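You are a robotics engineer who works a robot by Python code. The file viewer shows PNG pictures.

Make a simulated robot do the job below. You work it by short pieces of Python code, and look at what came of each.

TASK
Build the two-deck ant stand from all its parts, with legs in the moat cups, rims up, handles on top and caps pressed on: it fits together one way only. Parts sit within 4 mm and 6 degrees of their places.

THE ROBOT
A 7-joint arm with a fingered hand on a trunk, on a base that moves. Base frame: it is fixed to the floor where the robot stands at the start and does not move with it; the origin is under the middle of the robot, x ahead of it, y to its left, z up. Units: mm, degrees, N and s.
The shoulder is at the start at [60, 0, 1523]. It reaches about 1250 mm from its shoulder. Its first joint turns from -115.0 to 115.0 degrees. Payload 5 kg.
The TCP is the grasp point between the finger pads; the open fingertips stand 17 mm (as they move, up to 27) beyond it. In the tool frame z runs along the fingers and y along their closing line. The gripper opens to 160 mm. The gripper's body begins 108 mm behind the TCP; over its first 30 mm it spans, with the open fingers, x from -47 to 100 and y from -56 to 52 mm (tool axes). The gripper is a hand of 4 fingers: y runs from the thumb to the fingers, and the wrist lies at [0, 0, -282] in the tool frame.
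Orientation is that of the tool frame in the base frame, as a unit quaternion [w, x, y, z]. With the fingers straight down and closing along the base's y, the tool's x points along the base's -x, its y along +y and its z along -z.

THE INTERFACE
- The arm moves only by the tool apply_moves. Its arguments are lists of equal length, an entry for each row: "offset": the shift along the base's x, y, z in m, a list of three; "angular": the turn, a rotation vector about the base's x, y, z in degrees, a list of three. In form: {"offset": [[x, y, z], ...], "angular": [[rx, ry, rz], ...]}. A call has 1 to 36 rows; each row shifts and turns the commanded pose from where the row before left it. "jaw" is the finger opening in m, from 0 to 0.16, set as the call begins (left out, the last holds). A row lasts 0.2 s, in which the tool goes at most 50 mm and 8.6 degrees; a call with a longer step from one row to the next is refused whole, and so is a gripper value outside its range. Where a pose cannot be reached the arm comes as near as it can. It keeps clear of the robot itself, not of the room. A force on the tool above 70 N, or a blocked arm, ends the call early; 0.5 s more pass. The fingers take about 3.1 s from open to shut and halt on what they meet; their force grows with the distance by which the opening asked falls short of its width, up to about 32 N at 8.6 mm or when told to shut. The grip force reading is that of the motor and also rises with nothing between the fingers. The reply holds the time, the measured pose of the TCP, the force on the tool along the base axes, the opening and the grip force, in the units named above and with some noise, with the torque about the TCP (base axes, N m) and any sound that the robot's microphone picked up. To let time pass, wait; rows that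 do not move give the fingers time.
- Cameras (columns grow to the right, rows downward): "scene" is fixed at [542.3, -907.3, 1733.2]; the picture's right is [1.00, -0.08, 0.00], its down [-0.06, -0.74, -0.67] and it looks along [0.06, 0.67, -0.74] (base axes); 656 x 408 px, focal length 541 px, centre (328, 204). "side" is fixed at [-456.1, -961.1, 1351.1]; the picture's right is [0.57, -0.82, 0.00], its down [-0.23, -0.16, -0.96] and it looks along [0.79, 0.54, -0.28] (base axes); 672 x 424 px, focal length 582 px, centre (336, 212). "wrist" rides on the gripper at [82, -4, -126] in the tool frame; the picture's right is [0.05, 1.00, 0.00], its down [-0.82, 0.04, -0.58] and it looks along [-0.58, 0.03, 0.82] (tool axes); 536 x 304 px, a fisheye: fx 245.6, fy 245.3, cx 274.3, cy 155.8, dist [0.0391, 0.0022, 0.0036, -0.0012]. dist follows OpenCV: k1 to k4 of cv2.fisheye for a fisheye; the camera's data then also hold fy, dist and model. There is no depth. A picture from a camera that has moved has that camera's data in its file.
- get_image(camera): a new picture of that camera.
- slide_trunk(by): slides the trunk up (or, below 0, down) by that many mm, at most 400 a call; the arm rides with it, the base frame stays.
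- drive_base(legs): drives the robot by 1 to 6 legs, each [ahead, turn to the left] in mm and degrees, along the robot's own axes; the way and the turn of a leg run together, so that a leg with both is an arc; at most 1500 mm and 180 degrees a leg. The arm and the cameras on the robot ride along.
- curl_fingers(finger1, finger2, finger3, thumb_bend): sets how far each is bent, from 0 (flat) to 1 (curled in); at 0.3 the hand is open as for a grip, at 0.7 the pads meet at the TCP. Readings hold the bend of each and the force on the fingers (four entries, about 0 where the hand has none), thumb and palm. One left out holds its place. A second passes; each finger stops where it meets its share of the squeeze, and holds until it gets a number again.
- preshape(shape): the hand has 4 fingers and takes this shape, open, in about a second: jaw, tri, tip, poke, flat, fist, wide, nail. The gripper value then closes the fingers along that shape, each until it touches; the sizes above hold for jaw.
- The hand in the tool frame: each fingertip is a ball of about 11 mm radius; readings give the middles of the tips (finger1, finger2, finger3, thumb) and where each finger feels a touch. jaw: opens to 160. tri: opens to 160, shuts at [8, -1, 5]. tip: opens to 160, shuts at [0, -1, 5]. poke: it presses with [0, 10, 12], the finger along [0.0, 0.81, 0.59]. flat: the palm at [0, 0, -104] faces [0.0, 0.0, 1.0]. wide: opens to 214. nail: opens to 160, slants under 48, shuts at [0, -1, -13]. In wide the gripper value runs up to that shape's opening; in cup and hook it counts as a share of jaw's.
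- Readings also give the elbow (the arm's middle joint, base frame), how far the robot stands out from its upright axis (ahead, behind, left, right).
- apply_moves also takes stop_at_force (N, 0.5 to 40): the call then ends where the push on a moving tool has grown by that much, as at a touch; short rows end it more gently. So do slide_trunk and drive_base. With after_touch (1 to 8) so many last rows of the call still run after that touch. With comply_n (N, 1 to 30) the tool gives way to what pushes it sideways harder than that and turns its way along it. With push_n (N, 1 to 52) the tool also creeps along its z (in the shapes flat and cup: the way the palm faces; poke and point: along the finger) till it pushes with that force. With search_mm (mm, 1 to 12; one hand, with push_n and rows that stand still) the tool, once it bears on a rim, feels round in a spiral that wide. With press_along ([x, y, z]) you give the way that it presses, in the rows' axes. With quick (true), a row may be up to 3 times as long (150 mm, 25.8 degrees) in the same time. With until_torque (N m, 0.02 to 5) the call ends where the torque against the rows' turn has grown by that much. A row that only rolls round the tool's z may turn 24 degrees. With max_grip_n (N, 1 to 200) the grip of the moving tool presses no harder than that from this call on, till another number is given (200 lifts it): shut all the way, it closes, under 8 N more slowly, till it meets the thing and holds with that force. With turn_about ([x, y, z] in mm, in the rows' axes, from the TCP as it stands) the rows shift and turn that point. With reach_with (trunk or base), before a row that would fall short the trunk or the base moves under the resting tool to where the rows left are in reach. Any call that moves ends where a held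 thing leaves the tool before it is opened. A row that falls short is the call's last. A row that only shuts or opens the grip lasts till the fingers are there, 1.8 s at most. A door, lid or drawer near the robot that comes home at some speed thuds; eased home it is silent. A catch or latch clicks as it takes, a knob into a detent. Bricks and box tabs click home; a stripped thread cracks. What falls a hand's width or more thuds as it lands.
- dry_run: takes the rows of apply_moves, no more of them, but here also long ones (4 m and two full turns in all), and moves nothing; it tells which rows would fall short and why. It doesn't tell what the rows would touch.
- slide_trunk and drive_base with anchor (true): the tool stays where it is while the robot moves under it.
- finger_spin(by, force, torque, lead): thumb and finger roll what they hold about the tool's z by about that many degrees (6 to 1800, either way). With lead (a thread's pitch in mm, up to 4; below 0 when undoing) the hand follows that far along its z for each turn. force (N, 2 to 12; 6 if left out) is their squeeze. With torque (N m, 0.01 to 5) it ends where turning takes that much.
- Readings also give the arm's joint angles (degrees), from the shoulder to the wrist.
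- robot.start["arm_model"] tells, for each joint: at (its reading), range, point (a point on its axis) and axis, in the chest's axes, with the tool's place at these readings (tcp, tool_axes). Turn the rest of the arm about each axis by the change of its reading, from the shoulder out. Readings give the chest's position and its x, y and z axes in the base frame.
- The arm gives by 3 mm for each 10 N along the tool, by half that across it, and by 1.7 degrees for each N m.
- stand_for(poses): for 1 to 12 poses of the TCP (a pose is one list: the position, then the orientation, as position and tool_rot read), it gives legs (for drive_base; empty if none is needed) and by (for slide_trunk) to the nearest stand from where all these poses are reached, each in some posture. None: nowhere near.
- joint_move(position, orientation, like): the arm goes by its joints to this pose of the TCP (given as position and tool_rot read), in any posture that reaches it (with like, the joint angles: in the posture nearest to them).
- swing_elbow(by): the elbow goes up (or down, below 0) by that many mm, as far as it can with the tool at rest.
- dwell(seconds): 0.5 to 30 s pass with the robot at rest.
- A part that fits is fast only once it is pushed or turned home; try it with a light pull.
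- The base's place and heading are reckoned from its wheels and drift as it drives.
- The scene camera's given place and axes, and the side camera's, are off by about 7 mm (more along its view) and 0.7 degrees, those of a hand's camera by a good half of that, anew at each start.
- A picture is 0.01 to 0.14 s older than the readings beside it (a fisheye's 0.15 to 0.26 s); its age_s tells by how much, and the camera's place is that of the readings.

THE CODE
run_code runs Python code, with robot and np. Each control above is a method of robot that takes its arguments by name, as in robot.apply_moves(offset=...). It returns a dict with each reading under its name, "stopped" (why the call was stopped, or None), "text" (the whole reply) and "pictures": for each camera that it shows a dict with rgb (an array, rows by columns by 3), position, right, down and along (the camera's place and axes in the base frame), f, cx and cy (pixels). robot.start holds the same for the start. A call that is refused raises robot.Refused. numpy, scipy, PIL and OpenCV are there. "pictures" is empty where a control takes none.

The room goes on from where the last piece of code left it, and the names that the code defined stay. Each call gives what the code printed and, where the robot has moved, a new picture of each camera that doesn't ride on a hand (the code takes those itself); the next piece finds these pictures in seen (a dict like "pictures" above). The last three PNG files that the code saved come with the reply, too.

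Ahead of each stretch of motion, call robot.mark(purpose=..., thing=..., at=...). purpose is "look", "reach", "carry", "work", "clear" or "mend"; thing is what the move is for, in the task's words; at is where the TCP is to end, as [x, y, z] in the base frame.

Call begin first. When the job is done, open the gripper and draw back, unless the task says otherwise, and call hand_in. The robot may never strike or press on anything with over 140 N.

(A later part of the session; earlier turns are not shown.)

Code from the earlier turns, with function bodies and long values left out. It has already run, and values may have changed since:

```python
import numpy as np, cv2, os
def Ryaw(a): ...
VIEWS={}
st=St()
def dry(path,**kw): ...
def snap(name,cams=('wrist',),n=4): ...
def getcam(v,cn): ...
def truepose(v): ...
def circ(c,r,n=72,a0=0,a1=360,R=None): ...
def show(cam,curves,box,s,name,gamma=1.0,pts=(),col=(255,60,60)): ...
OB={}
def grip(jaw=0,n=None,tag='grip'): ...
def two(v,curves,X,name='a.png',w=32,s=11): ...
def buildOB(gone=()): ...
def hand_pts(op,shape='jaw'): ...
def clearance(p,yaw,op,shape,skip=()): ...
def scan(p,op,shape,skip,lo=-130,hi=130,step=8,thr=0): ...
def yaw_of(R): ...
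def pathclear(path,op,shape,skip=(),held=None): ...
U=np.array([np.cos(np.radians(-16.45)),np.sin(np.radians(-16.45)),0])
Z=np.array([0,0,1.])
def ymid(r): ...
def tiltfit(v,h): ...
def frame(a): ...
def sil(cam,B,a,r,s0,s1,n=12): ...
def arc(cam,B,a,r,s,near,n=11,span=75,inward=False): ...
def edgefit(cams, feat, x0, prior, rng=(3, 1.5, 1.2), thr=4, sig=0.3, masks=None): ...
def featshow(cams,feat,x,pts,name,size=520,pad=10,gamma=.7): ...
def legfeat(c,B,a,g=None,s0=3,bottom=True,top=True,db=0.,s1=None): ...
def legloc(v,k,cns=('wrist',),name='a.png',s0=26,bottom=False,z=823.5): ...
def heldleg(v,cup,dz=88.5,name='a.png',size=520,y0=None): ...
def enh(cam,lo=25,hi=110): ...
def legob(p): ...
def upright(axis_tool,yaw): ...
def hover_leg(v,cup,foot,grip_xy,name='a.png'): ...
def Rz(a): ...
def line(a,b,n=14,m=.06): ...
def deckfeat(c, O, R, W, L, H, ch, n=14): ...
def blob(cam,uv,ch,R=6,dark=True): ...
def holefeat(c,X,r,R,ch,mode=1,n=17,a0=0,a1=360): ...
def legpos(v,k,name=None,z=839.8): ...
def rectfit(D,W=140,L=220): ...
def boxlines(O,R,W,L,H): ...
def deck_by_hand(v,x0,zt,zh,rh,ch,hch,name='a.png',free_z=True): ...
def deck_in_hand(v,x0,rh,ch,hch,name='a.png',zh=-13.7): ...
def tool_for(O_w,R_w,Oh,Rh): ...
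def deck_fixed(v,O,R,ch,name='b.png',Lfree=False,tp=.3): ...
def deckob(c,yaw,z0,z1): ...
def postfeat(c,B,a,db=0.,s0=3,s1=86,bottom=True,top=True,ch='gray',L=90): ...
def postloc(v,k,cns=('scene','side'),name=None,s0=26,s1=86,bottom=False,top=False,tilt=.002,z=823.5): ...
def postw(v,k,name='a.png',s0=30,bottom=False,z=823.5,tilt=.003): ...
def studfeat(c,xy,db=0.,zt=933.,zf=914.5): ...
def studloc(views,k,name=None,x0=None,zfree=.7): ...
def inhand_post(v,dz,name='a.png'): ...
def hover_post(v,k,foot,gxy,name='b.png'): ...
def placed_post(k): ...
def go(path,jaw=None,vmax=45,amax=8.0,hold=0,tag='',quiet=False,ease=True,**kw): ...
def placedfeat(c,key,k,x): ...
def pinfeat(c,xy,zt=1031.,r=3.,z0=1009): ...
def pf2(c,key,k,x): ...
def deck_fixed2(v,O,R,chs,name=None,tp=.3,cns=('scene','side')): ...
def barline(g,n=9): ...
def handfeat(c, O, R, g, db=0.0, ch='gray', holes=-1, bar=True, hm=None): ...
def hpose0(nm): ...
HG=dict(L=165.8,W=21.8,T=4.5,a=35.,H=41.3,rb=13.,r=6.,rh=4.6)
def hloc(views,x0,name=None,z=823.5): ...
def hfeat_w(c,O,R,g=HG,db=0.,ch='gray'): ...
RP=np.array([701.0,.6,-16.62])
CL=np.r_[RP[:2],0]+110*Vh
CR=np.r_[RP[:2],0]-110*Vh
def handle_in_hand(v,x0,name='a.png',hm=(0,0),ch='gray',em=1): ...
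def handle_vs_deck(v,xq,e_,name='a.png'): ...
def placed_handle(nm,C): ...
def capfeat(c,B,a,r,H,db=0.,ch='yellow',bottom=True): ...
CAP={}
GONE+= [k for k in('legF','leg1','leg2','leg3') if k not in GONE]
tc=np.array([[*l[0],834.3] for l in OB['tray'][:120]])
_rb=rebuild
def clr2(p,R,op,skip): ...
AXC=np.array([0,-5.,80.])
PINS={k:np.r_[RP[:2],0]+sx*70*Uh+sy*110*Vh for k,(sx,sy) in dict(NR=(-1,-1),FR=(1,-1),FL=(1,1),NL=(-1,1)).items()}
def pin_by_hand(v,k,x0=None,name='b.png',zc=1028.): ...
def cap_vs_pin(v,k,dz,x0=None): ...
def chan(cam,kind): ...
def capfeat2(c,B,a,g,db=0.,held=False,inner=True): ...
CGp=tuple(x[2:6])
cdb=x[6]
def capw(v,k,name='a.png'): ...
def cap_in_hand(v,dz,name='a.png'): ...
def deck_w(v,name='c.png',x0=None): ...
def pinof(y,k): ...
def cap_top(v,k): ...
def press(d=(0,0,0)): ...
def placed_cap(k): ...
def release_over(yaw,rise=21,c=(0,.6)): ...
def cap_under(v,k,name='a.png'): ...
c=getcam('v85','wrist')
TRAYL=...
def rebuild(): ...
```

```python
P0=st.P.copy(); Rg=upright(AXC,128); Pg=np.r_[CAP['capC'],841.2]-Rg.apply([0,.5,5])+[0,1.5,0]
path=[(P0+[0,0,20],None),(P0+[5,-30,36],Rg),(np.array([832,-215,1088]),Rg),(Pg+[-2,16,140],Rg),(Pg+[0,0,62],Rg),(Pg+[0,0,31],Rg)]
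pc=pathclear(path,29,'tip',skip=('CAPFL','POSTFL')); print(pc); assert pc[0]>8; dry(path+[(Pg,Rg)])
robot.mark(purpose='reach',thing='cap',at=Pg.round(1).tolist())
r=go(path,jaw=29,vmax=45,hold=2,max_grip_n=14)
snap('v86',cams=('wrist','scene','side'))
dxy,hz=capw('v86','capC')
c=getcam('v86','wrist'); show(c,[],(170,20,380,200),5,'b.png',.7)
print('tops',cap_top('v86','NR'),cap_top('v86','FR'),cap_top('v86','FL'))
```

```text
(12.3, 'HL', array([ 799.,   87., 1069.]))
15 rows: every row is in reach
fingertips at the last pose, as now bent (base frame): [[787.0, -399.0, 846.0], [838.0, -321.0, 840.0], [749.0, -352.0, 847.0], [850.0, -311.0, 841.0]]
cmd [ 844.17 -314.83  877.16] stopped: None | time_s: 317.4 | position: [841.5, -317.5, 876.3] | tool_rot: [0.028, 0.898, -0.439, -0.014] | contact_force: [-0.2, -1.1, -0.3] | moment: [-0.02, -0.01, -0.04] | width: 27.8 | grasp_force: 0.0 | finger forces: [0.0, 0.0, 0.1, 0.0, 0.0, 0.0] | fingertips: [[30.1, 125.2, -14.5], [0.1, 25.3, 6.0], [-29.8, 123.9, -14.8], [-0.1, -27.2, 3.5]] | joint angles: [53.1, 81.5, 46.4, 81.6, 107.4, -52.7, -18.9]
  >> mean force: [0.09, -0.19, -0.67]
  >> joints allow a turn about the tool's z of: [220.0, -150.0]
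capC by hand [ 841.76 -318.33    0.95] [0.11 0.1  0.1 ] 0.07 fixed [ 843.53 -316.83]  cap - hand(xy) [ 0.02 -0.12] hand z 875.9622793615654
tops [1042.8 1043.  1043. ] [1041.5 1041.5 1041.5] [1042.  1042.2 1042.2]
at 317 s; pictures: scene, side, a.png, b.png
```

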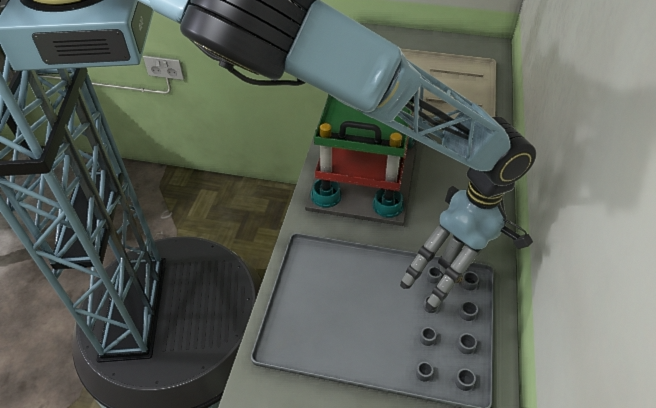

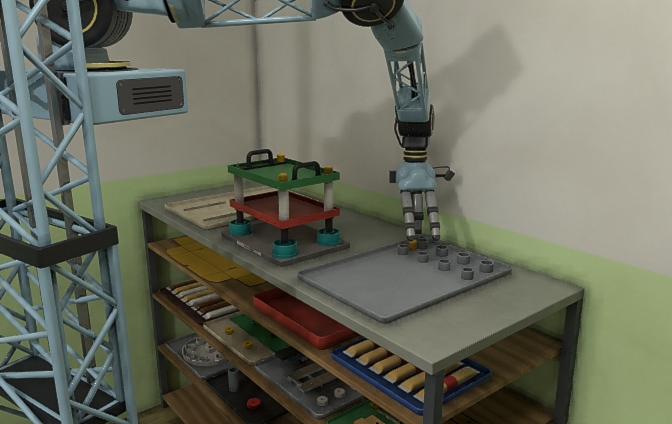

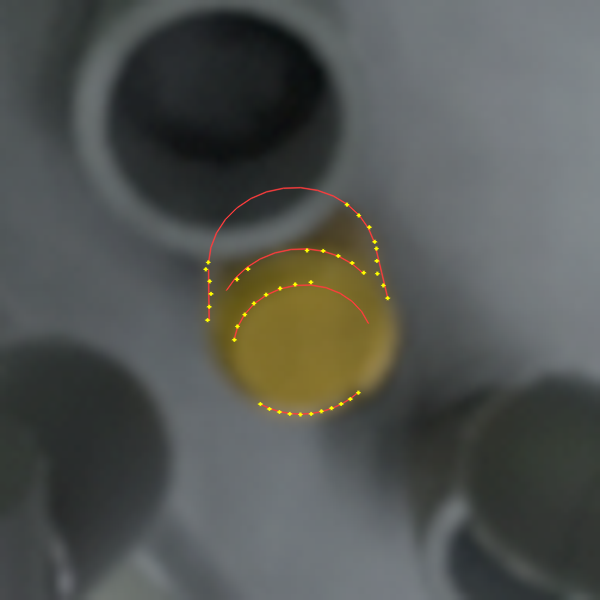

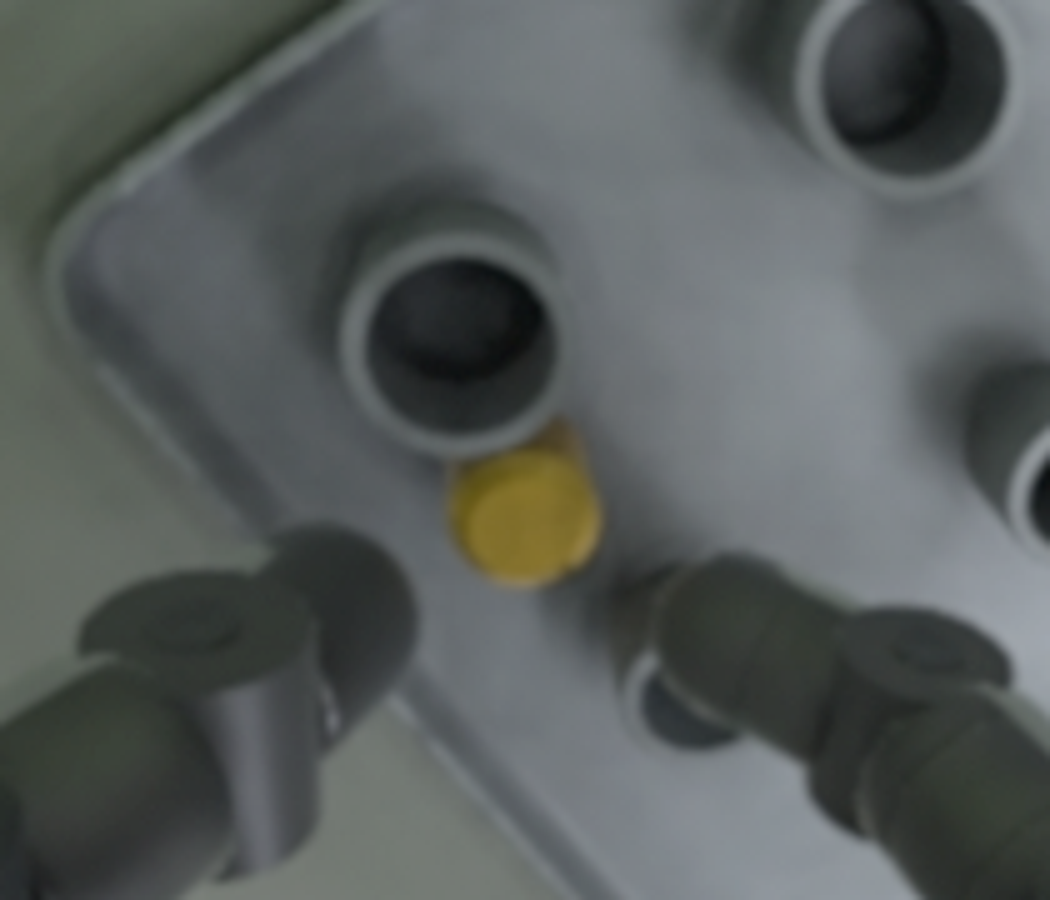

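```python
for yw in(128,140,152):
    R=upright(AXC,yw); print(yw,clr2(np.r_[PINS['NL'][:2],1046.]-R.apply([0,.5,0]),R,27,('POSTNL',)))
P0=st.P.copy()
r=go([(np.r_[P0[:2]+dxy*.8,847.2],None)],vmax=5,ease=False,stop_at_force=2.5)
assert r['position'][2]<848
r=grip(0,14)
assert 16.5<r['width']<22
GONE.append('capC'); rebuild()
dzc=r['position'][2]-823.5; foot=np.array([0,-.1,dzc]); Rp=upright(AXC,136); P0=st.P.copy()
Ph=np.r_[PINS['NL'][:2]+[-.5,1.],1058.5]-Rp.apply(foot)
path=[(P0+[0,0,30],None),(P0+[-8,22,130],None),(np.array([795,-215,1094]),Rp),(Ph+[12,-40,12],Rp),(Ph,Rp)]
pc=pathclear(path,20,'tip',skip=('tray','holdL','holdP','hP1','hL1'),held=(10,dzc)); print(pc); assert pc[0]>8; dry(path)
robot.mark(purpose='carry',thing='cap',at=(Ph-[0,0,34]).round(1).tolist())
r=go(path[:1],vmax=12,ease=False,quiet=True); print(r['position'],r['width'],r['finger forces'],r['stopped'])
if r['width']>16 and not r['stopped']:
    r=go(path[1:],vmax=45,hold=2)
    snap('v87',cams=('wrist','scene','side'))
    B,a=cap_in_hand('v87',dzc,None); P,Rt=truepose('v87'); Bw=P+Rt.apply(B); print('foot',Bw,'tilt',np.degrees(Rt.apply(a)[:2]))
    s=pin_by_hand('v87','NL',None,'a.png',zc=1031.); y=deck_w('v87','b.png'); print('pin by deck',pinof(y,'NL'),'by dome',s,'nominal',PINS['NL'])
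    two('v87',[np.array([[*PINS['NL'][:2],1016],[*PINS['NL'][:2],1085]])],[*PINS['NL'][:2],1050],'c.png',w=22,s=16)
```

```text
128 [(4.8, 'deckg'), (2.9, 'deckg'), (25.5, 'deckg')]
140 [(7.1, 'deckg'), (4.3, 'deckg'), (20.8, 'deckg')]
152 [(11.2, 'deckg'), (4.7, 'deckg'), (29.3, 'deckg')]
cmd [ 844.19 -314.93  847.2 ] stopped: None | time_s: 319.0 | position: [844.0, -318.3, 845.6] | tool_rot: [0.028, 0.898, -0.439, -0.014] | contact_force: [-0.7, -0.6, 0.3] | moment: [0.04, 0.0, 0.04] | width: 27.8 | grasp_force: 0.1 | finger forces: [0.0, 0.0, 0.0, 0.0, 0.0, 0.0] | fingertips: [[30.1, 125.2, -14.5], [0.1, 25.3, 6.0], [-29.8, 123.9, -14.8], [-0.1, -27.2, 3.5]] | joint angles: [52.3, 84.0, 45.3, 79.6, 106.4, -51.4, -19.1]
  >> joints allow a turn about the tool's z of: [220.0, -150.0]
stopped: None | time_s: 320.3 | position: [843.7, -318.3, 846.0] | tool_rot: [0.028, 0.898, -0.439, -0.014] | contact_force: [0.9, 0.7, -0.5] | moment: [0.02, 0.02, 0.0] | width: 17.5 | grasp_force: 13.9 | finger forces: [0.0, 12.8, 0.0, 0.0, 12.9, 0.1] | fingertips: [[30.5, 114.0, -5.9], [-0.3, 19.4, 5.7], [-29.8, 114.8, -6.2], [-0.2, -20.6, 3.6]] | joint angles: [52.3, 84.0, 45.3, 79.6, 106.4, -51.4, -19.0]
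  >> mean force: [0.07, 0.02, 0.15]
  >> touch: [-, [-1.1, 11.0, 4.5], -, [1.2, -10.2, 4.2]]
  >> joints allow a turn about the tool's z of: [220.0, -150.0]
(11.5, 'HL', array([ 672.,  106., 1088.]))
16 rows: every row is in reach
fingertips at the last pose, as now bent (base frame): [[607.0, 23.0, 1093.0], [651.0, 111.0, 1075.0], [564.0, 64.0, 1094.0], [678.0, 139.0, 1075.0]]
[843.9, -317.0, 875.5] 16.6 [0.1, 13.2, 0.0, 0.1, 13.2, 0.0] None
cmd [ 665.79  127.96 1080.96] stopped: None | time_s: 325.5 | position: [663.9, 124.4, 1079.0] | tool_rot: [0.028, 0.926, -0.376, -0.012] | contact_force: [0.4, -0.1, 0.1] | moment: [-0.01, 0.01, 0.01] | width: 16.8 | grasp_force: 14.1 | finger forces: [0.0, 12.9, 0.0, 0.1, 12.8, 0.0] | fingertips: [[30.2, 94.3, 3.4], [-0.3, 19.4, 5.7], [-30.1, 94.9, 3.9], [-0.2, -20.6, 3.6]] | joint angles: [32.1, 56.5, 58.9, 125.6, 107.9, -50.8, 30.6]
  >> mean force: [-0.31, 0.0, -0.31]
  >> touch: [-, [-0.7, 10.7, 5.3], -, [1.1, -10.5, 3.7]]
  >> joints allow a turn about the tool's z of: [180.0, -200.0]
cap in tool: grip [-0.84  1.12] foot [-0.19 -0.52 22.41] tilt [-2.12  5.42] db 0.84 sd [0.12 0.15 0.01 0.01 0.14] 0.3
foot [ 664.33  124.28 1056.84] tilt [-2.76  0.1 ]
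pin NL [664.92 124.91   0.46   0.08   0.9 ] [0.16 0.14 0.11 0.45 0.3 ] 0.08 nominal [665.39 126.03]
deck [699.86  -1.13 -16.56  -0.04   0.59] sd [0.19 0.27 0.06 0.73 0.41] 0.09
pin by deck [664.13 124.26] by dome [664.92 124.91] nominal [665.39 126.03   0.  ]
at 326 s; pictures: scene, side, a.png, b.png, c.png
```

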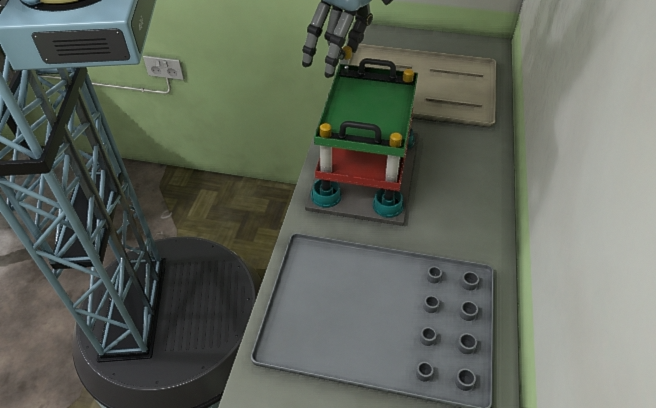

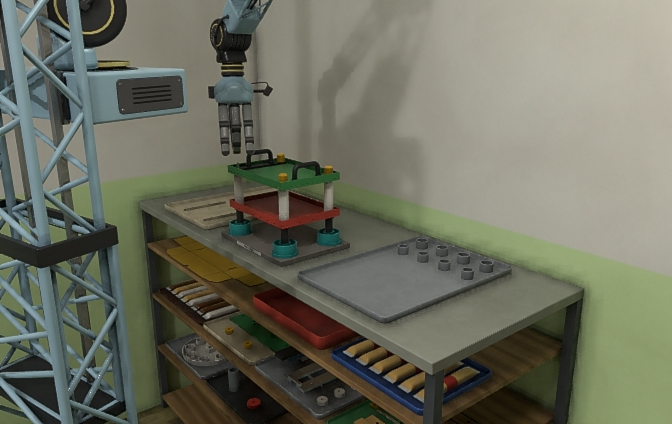

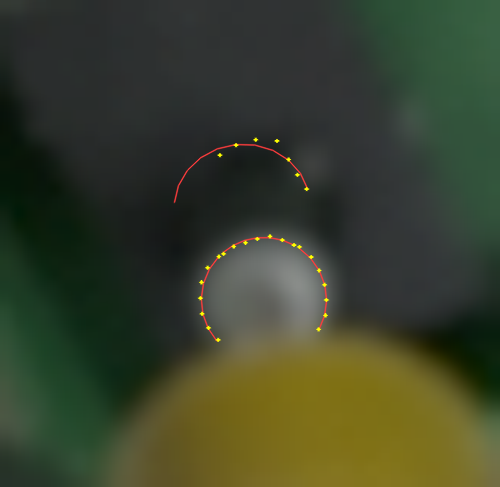

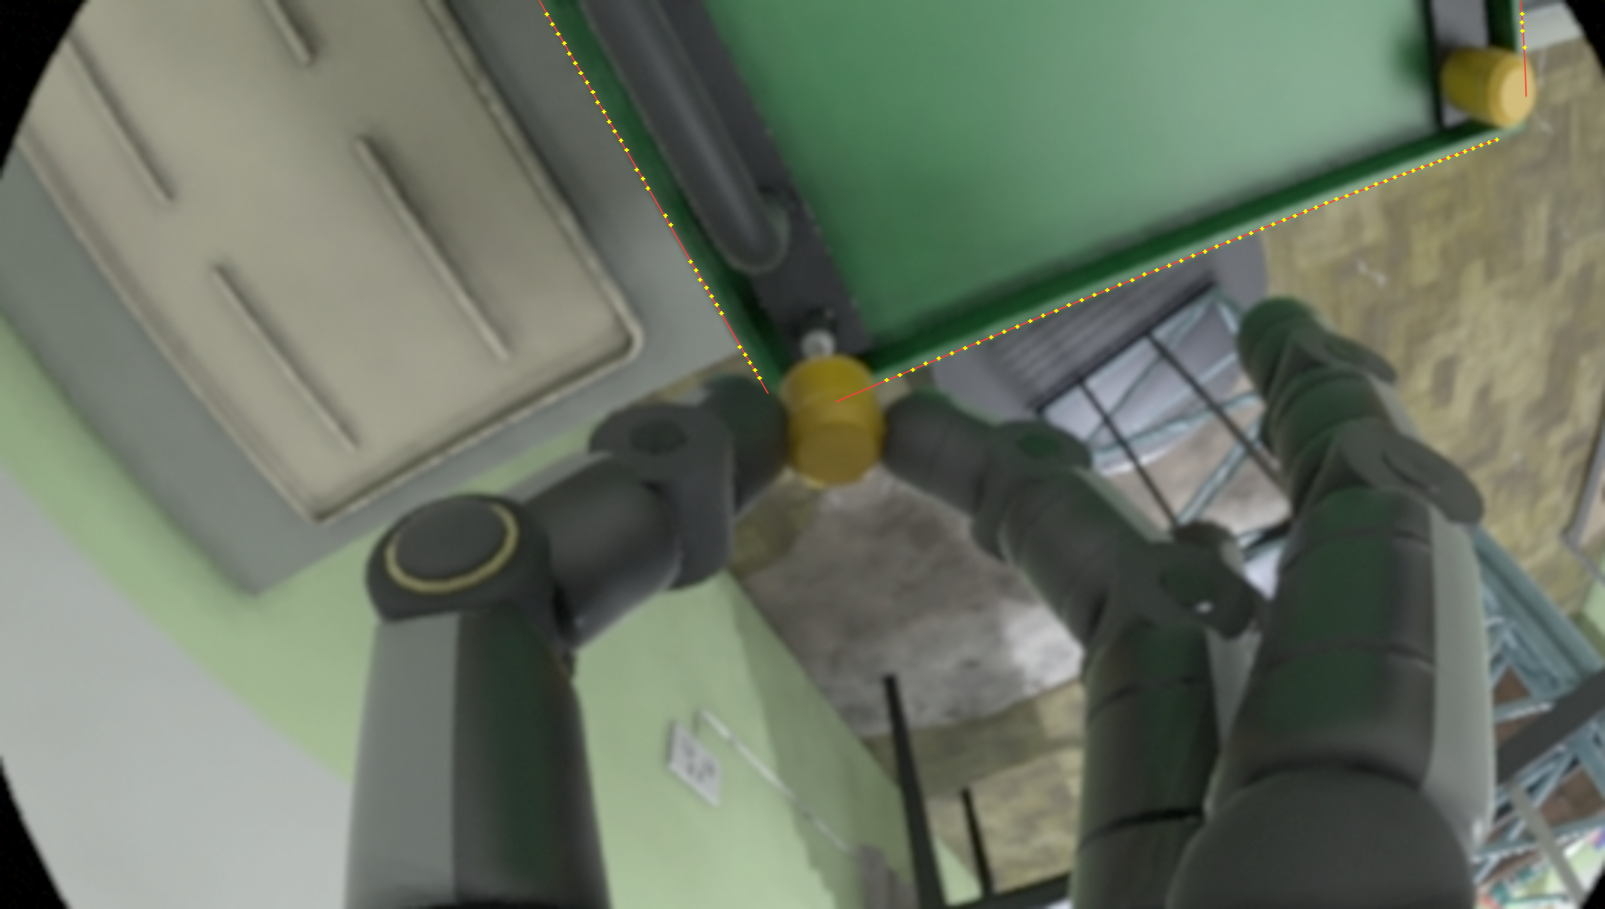

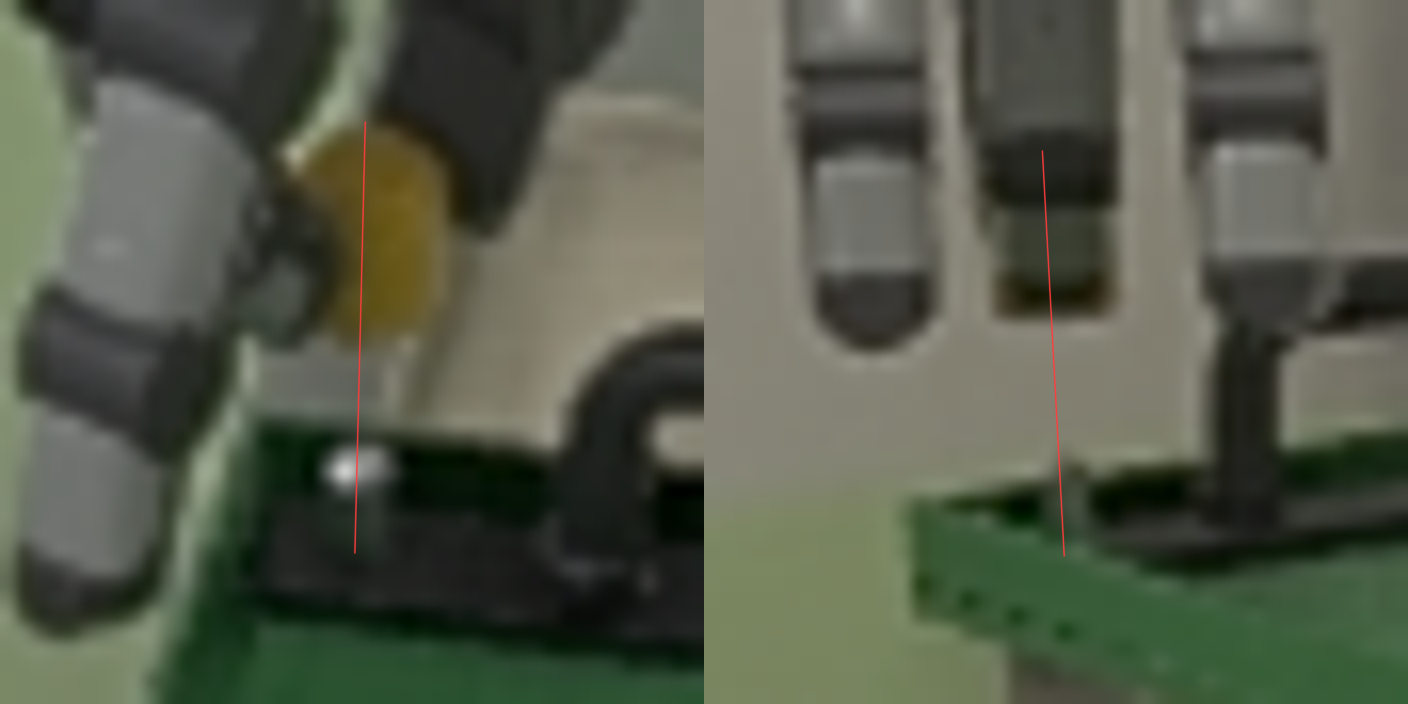

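```python
P0=st.P.copy(); d=np.array([-.5,-.2,0])
r=go([(P0+d+[0,0,-11],None),(P0+d+[0,0,-32.6],None)],vmax=3.4,ease=False,stop_at_force=3)
print('foot z',r['position'][2]-dzc)
snap('v88',cams=('wrist','scene','side'))
c=getcam('v88','wrist'); show(c,[],(190,60,360,200),6,'a.png',.7)
two('v88',[np.array([[*PINS['NL'][:2],1016],[*PINS['NL'][:2],1060]])],[*PINS['NL'][:2],1035],'b.png',w=22,s=16)
B,a=cap_in_hand('v88',dzc,None)
```

```text
cmd [ 665.29  127.76 1048.36] stopped: None | time_s: 328.0 | position: [664.2, 125.3, 1046.9] | tool_rot: [0.028, 0.926, -0.376, -0.012] | contact_force: [-0.1, 0.3, 0.0] | moment: [-0.03, 0.0, -0.01] | width: 16.8 | grasp_force: 13.6 | finger forces: [0.0, 13.0, 0.0, 0.0, 13.1, 0.0] | fingertips: [[30.2, 94.3, 3.4], [-0.3, 19.4, 5.7], [-30.1, 94.9, 3.9], [-0.2, -20.6, 3.6]] | joint angles: [30.3, 59.4, 55.9, 125.1, 103.7, -49.5, 33.1]
  >> touch: [-, [-0.4, 10.9, 5.7], -, [1.4, -10.7, 3.4]]
  >> joints allow a turn about the tool's z of: [180.0, -200.0]
foot z 1024.4
cap in tool: grip [-0.91  1.22] foot [ 0.19 -0.32 22.4 ] tilt [-3.62  5.07] db 0.88 sd [0.14 0.13 0.02 0.01 0.13] 0.24
at 328 s; pictures: scene, side, a.png, b.png
```

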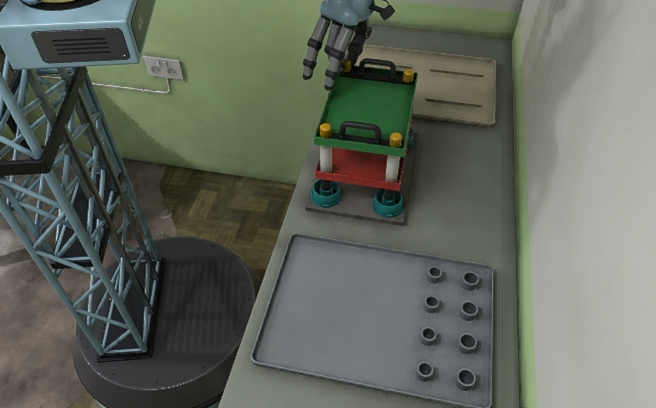

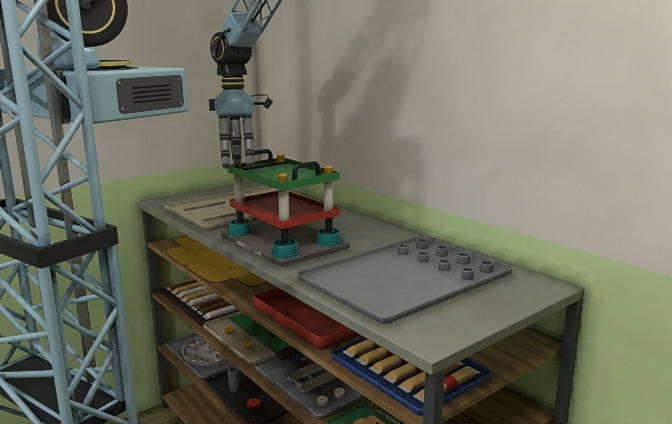

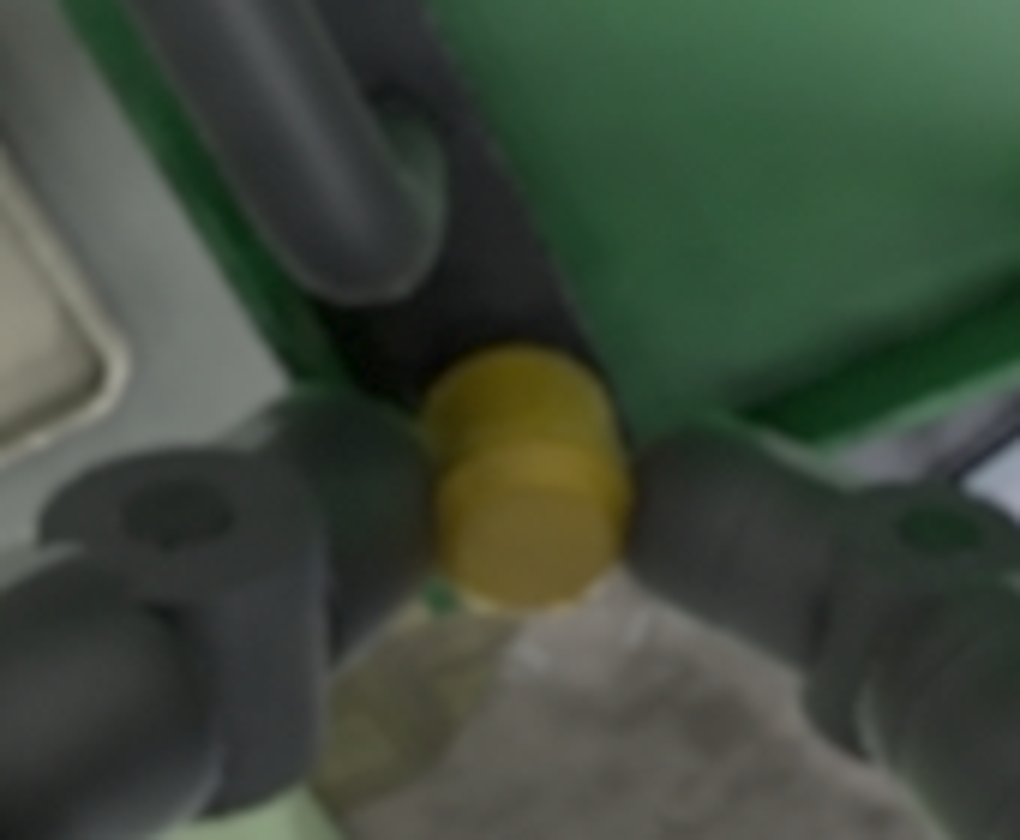

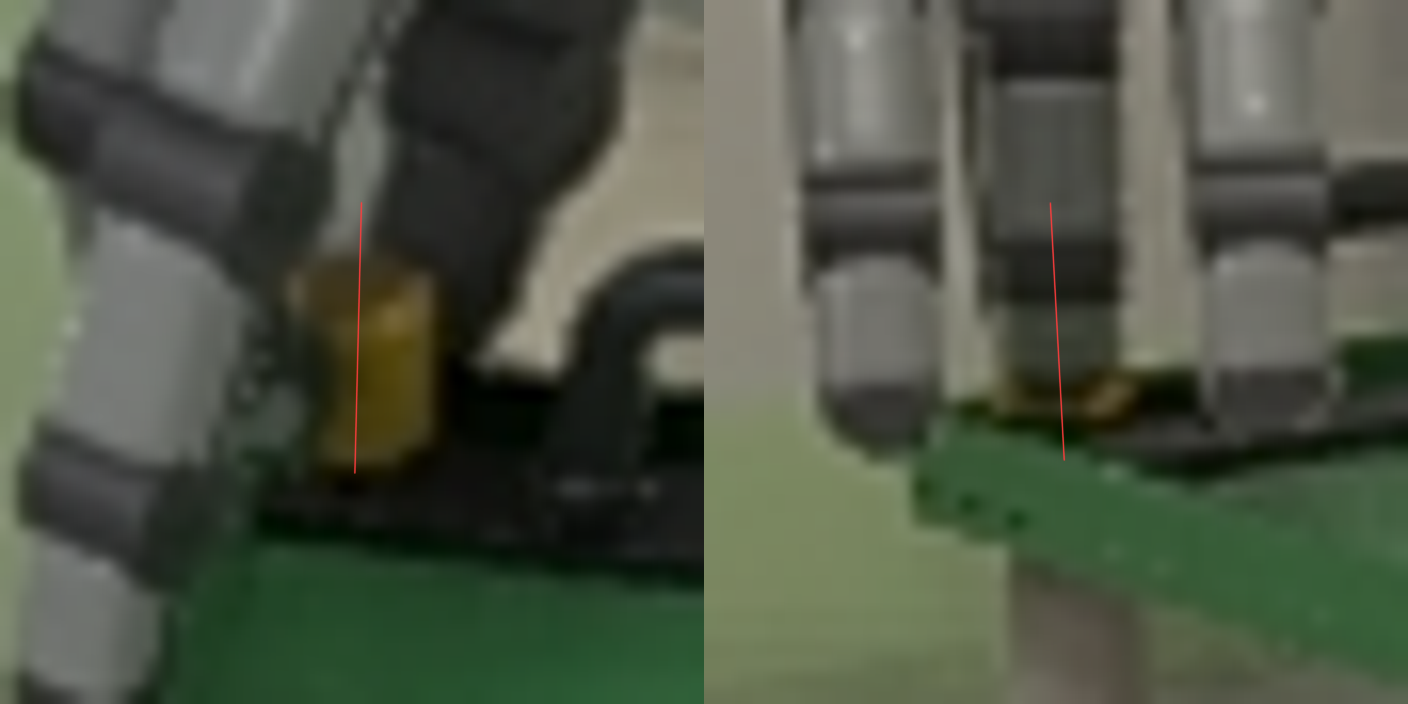

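```python
r=release_over(136,rise=18,c=(.6,.2))
snap('v89',cams=('wrist','scene','side'))
t=cap_under('v89','NL')
two('v89',[circ([*PINS['NL'][:2],1040.5],8)],[*PINS['NL'][:2],1035],'b.png',w=22,s=16)
```

```text
stopped: None | time_s: 329.5 | position: [664.3, 125.4, 1046.8] | tool_rot: [0.028, 0.926, -0.376, -0.012] | contact_force: [-0.5, -0.1, 0.0] | moment: [0.0, -0.02, -0.01] | width: 26.1 | grasp_force: 0.1 | finger forces: [0.1, 0.1, 0.0, 0.0, 0.0, 0.1] | fingertips: [[30.3, 118.5, -9.4], [0.4, 24.0, 6.4], [-29.7, 119.2, -9.8], [0.4, -25.9, 4.0]] | joint angles: [30.3, 59.4, 55.9, 125.0, 103.7, -49.5, 33.2]
  >> mean force: [-0.07, 0.01, 0.02]
  >> joints allow a turn about the tool's z of: [180.0, -200.0]
stopped: None | time_s: 332.1 | position: [663.2, 124.1, 1065.0] | tool_rot: [-0.001, 0.927, -0.376, 0.0] | contact_force: [-0.6, -1.0, -0.1] | moment: [0.0, 0.02, 0.0] | width: 0.1 | grasp_force: 20.0 | finger forces: [0.0, 0.0, 0.0, 0.1, 0.0, 0.1] | fingertips: [[30.5, 121.9, -13.1], [0.4, 6.0, 5.5], [-30.0, 122.1, -12.4], [0.0, -11.7, 4.5]] | joint angles: [33.0, 57.1, 57.6, 127.7, 102.1, -46.4, 34.3]
  >> mean force: [0.19, 0.04, 0.0]
  >> joints allow a turn about the tool's z of: [180.0, -200.0]
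cap top in tool [-0.13 -1.91 26.24] tips mid -1.6499999999999997
at 332 s; pictures: scene, side, a.png, b.png
```

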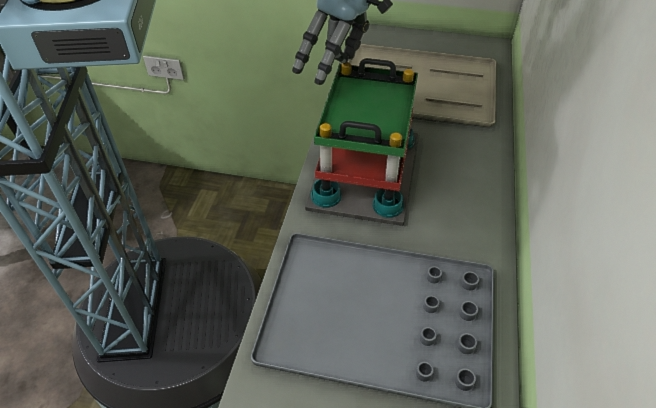

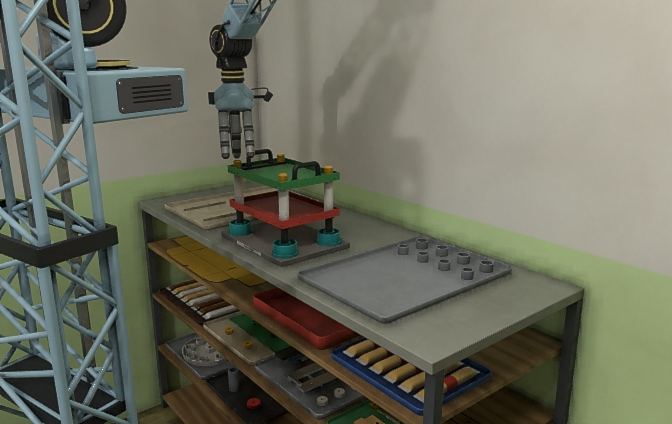

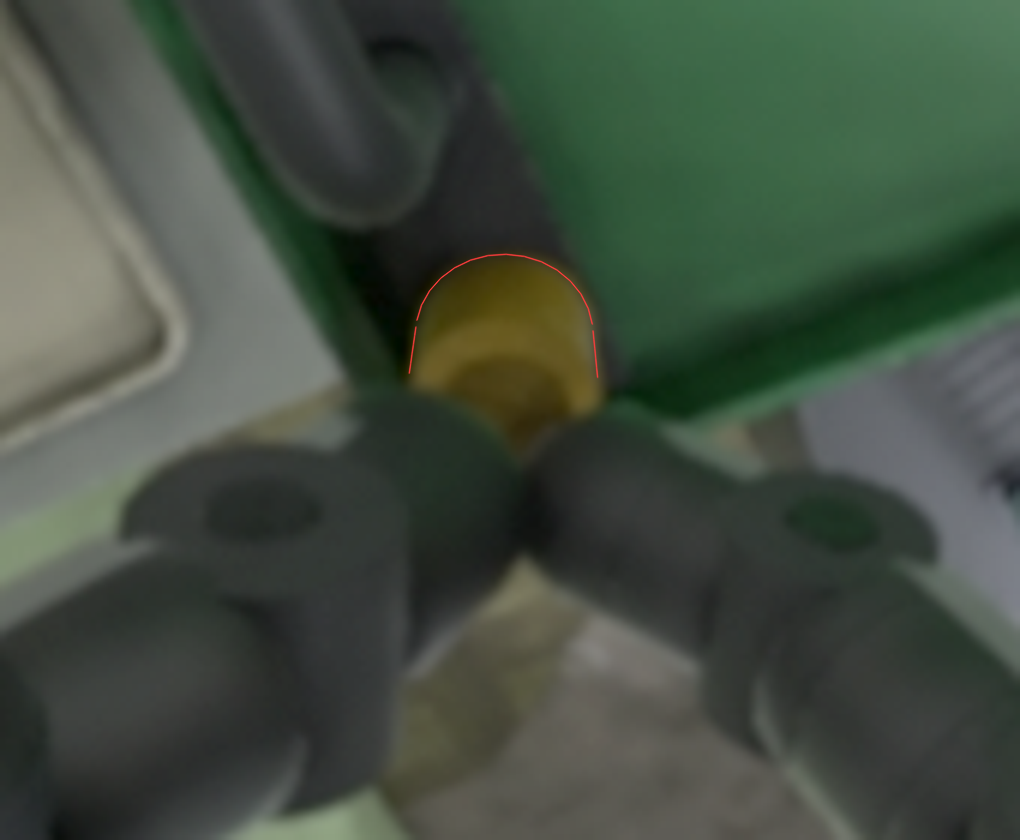

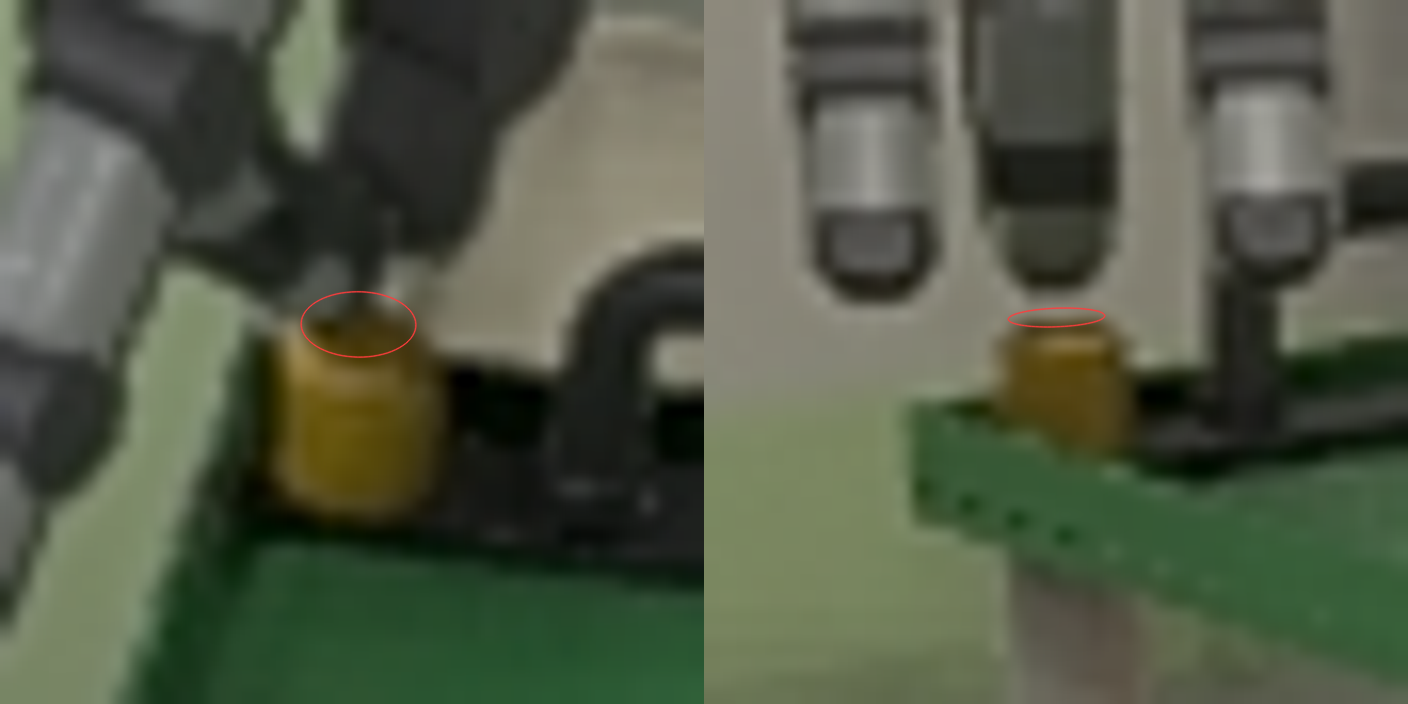

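```python
r=press(st.R.apply([.7,-1.3,0]))
snap('v90',cams=('wrist','scene','side'))
c=getcam('v90','wrist'); show(c,[],(190,60,360,200),6,'a.png',.7)
placed_cap('NL')
P0=st.P.copy(); Pe=np.array([600.,230.,1190.])
path=[(P0+[0,0,40],None),(P0+[-10,16,90],None),(Pe,None)]
print(pathclear(path,150,'tip',skip=('CAPNL','POSTNL'))); dry(path)
```

```text
stopped: stopped in row 11: the force on the tool changed by as much as was asked; the commanded pose now lies on the row's line, as far along as the tool got | time_s: 334.8 | position: [665.3, 123.1, 1058.5] | tool_rot: [0.0, 0.927, -0.376, -0.001] | contact_force: [-0.7, 0.0, 7.0] | moment: [-0.04, 0.07, 0.01] | width: 0.1 | grasp_force: 19.6 | finger forces: [0.0, 0.0, 0.1, 0.1, 0.0, 0.0] | fingertips: [[30.4, 95.3, 5.5], [0.6, 6.1, 4.4], [-30.4, 95.3, 4.7], [-0.1, -10.3, 2.8]] | joint angles: [32.4, 57.7, 56.6, 127.3, 101.5, -46.1, 34.5]
  >> joints allow a turn about the tool's z of: [180.0, -200.0]
  >> heard: snap
  >> stopped in row 11: the force on the tool changed by as much as was asked; the commanded pose now lies on the row's line, as far along as the tool got
(30.9, 'deckg', array([ 666.,  127., 1070.]))
7 rows: every row is in reach
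fingertips at the last pose, as now bent (base frame): [[554.0, 138.0, 1182.0], [594.0, 223.0, 1182.0], [511.0, 180.0, 1183.0], [606.0, 235.0, 1184.0]]
at 335 s; pictures: scene, side, a.png
```

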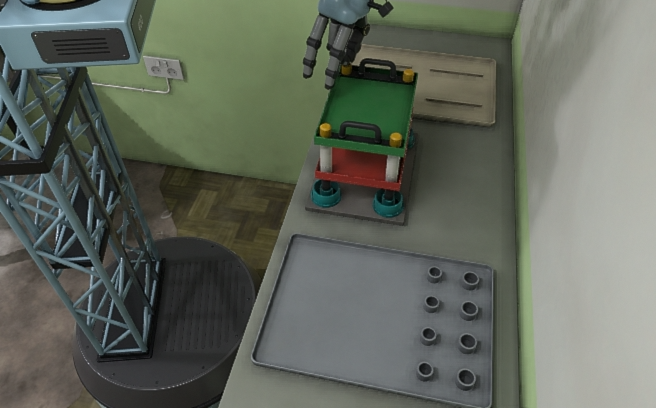

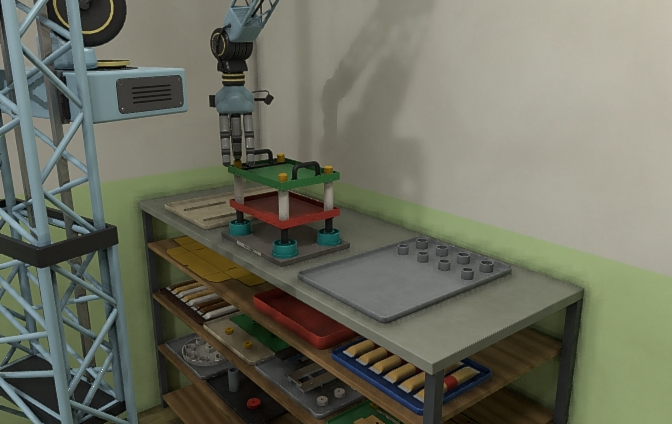

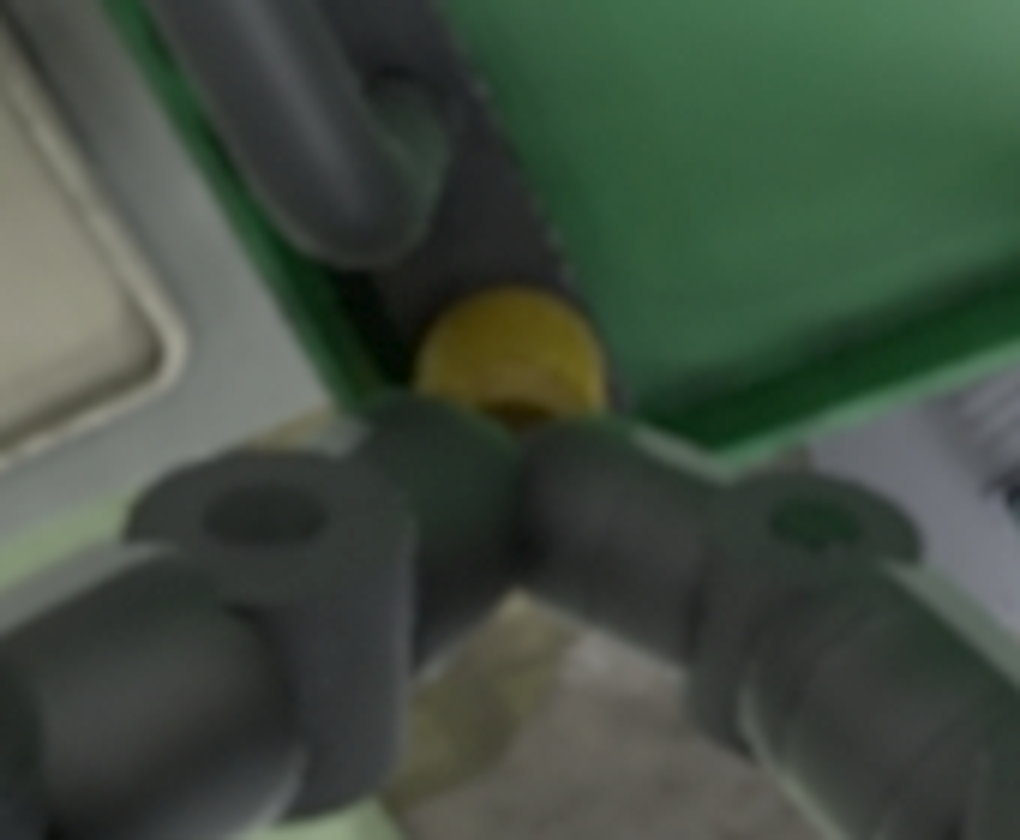

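```python
Pe=np.array([620.,200.,1200.]); path=[(P0+[0,0,40],None),(P0+[-8,13,90],None),(Pe,None)]
robot.mark(purpose='clear',thing='ant stand',at=Pe.tolist())
r=go(path,jaw=160,vmax=25,hold=4)
snap('v91',cams=('wrist','scene','side'),n=6)
c=getcam('v91','scene'); show(c,[],(285,40,445,235),6,'a.png',.75)
c=getcam('v91','side'); show(c,[],(205,135,365,275),8,'b.png',.75)
c=getcam('v91','wrist'); show(c,[],(0,0,535,303),3,'c.png',.75)
print('cap tops',{k:cap_top('v91',k) for k in PINS})
deck_fixed('v91',[701,.5,1023.5],Rz(-16.6),'green',name=None); deck_fixed2('v91',[701.,.7,928.6],Rz(-16.6),{'scene':('red',-1),'side':('red',-1)},tp=.2)
for nm,C in(('L',CL),('R',CR)):
    cams={q:getcam(*q) for q in[('v91','side'),('v91','scene')]}
    f=lambda c,key,x:[(X,O,'G',1) for X,O,_,_ in handfeat(c,np.array(x[:3]),Rz(RP[2]+x[4]),HG,x[3],holes=None)[4:]]
    x,sd,pts,e=edgefit(cams,f,[C[0],C[1],1011,0,0],[2,2,3,.3,2],rng=(2.5,1.5,1.2),thr=3); print('handle',nm,x,'nominal',C[:2])
```

```text
cmd [ 620.  200. 1200.] stopped: None | time_s: 337.4 | position: [618.6, 197.0, 1197.4] | tool_rot: [-0.001, 0.927, -0.376, 0.0] | contact_force: [0.0, -0.7, -0.4] | moment: [-0.01, -0.03, 0.03] | width: 159.6 | grasp_force: 0.1 | finger forces: [0.1, 0.0, 0.0, 0.0, 0.0, 0.0] | fingertips: [[29.2, 124.4, -13.6], [-0.2, 90.8, 6.0], [-30.2, 124.8, -14.7], [0.2, -93.0, 3.8]] | joint angles: [33.4, 46.5, 72.8, 129.9, 119.3, -52.7, 33.8]
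  >> mean force: [-0.17, -0.32, 0.29]
  >> joints allow a turn about the tool's z of: [170.0, -220.0]
cap tops {'NR': array([1042.2, 1042.5, 1042.5]), 'FR': array([1041.8, 1041.5, 1041.2]), 'FL': array([1041.5, 1041.5, 1041.2]), 'NL': array([1041. , 1041.5, 1041.5])}
deck by fixed [ 700.58   -0.44 1023.64] angles [  0.04   0.08 -16.75] bias,dL,dH [-0.26 -0.43 -0.    0.  ] sd [0.23 0.39 0.24 0.11 0.19 0.15 0.2  0.27 0.02 0.02] 0.13
v91 {'scene': ('red', -1), 'side': ('red', -1)} [702.42   0.88 927.85] angles [  0.2   -0.44 -17.39] bias [0.95 0.41] sd [0.28 0.39 0.28 0.15 0.19 0.13] 0.14
handle L [ 732.41  104.84 1012.     -0.     -0.33] nominal [732.46 106.  ]
handle R [ 669.14 -104.87 1011.73   -0.02   -0.35] nominal [ 669.54 -104.8 ]
at 337 s; pictures: scene, side, a.png, b.png, c.png
```

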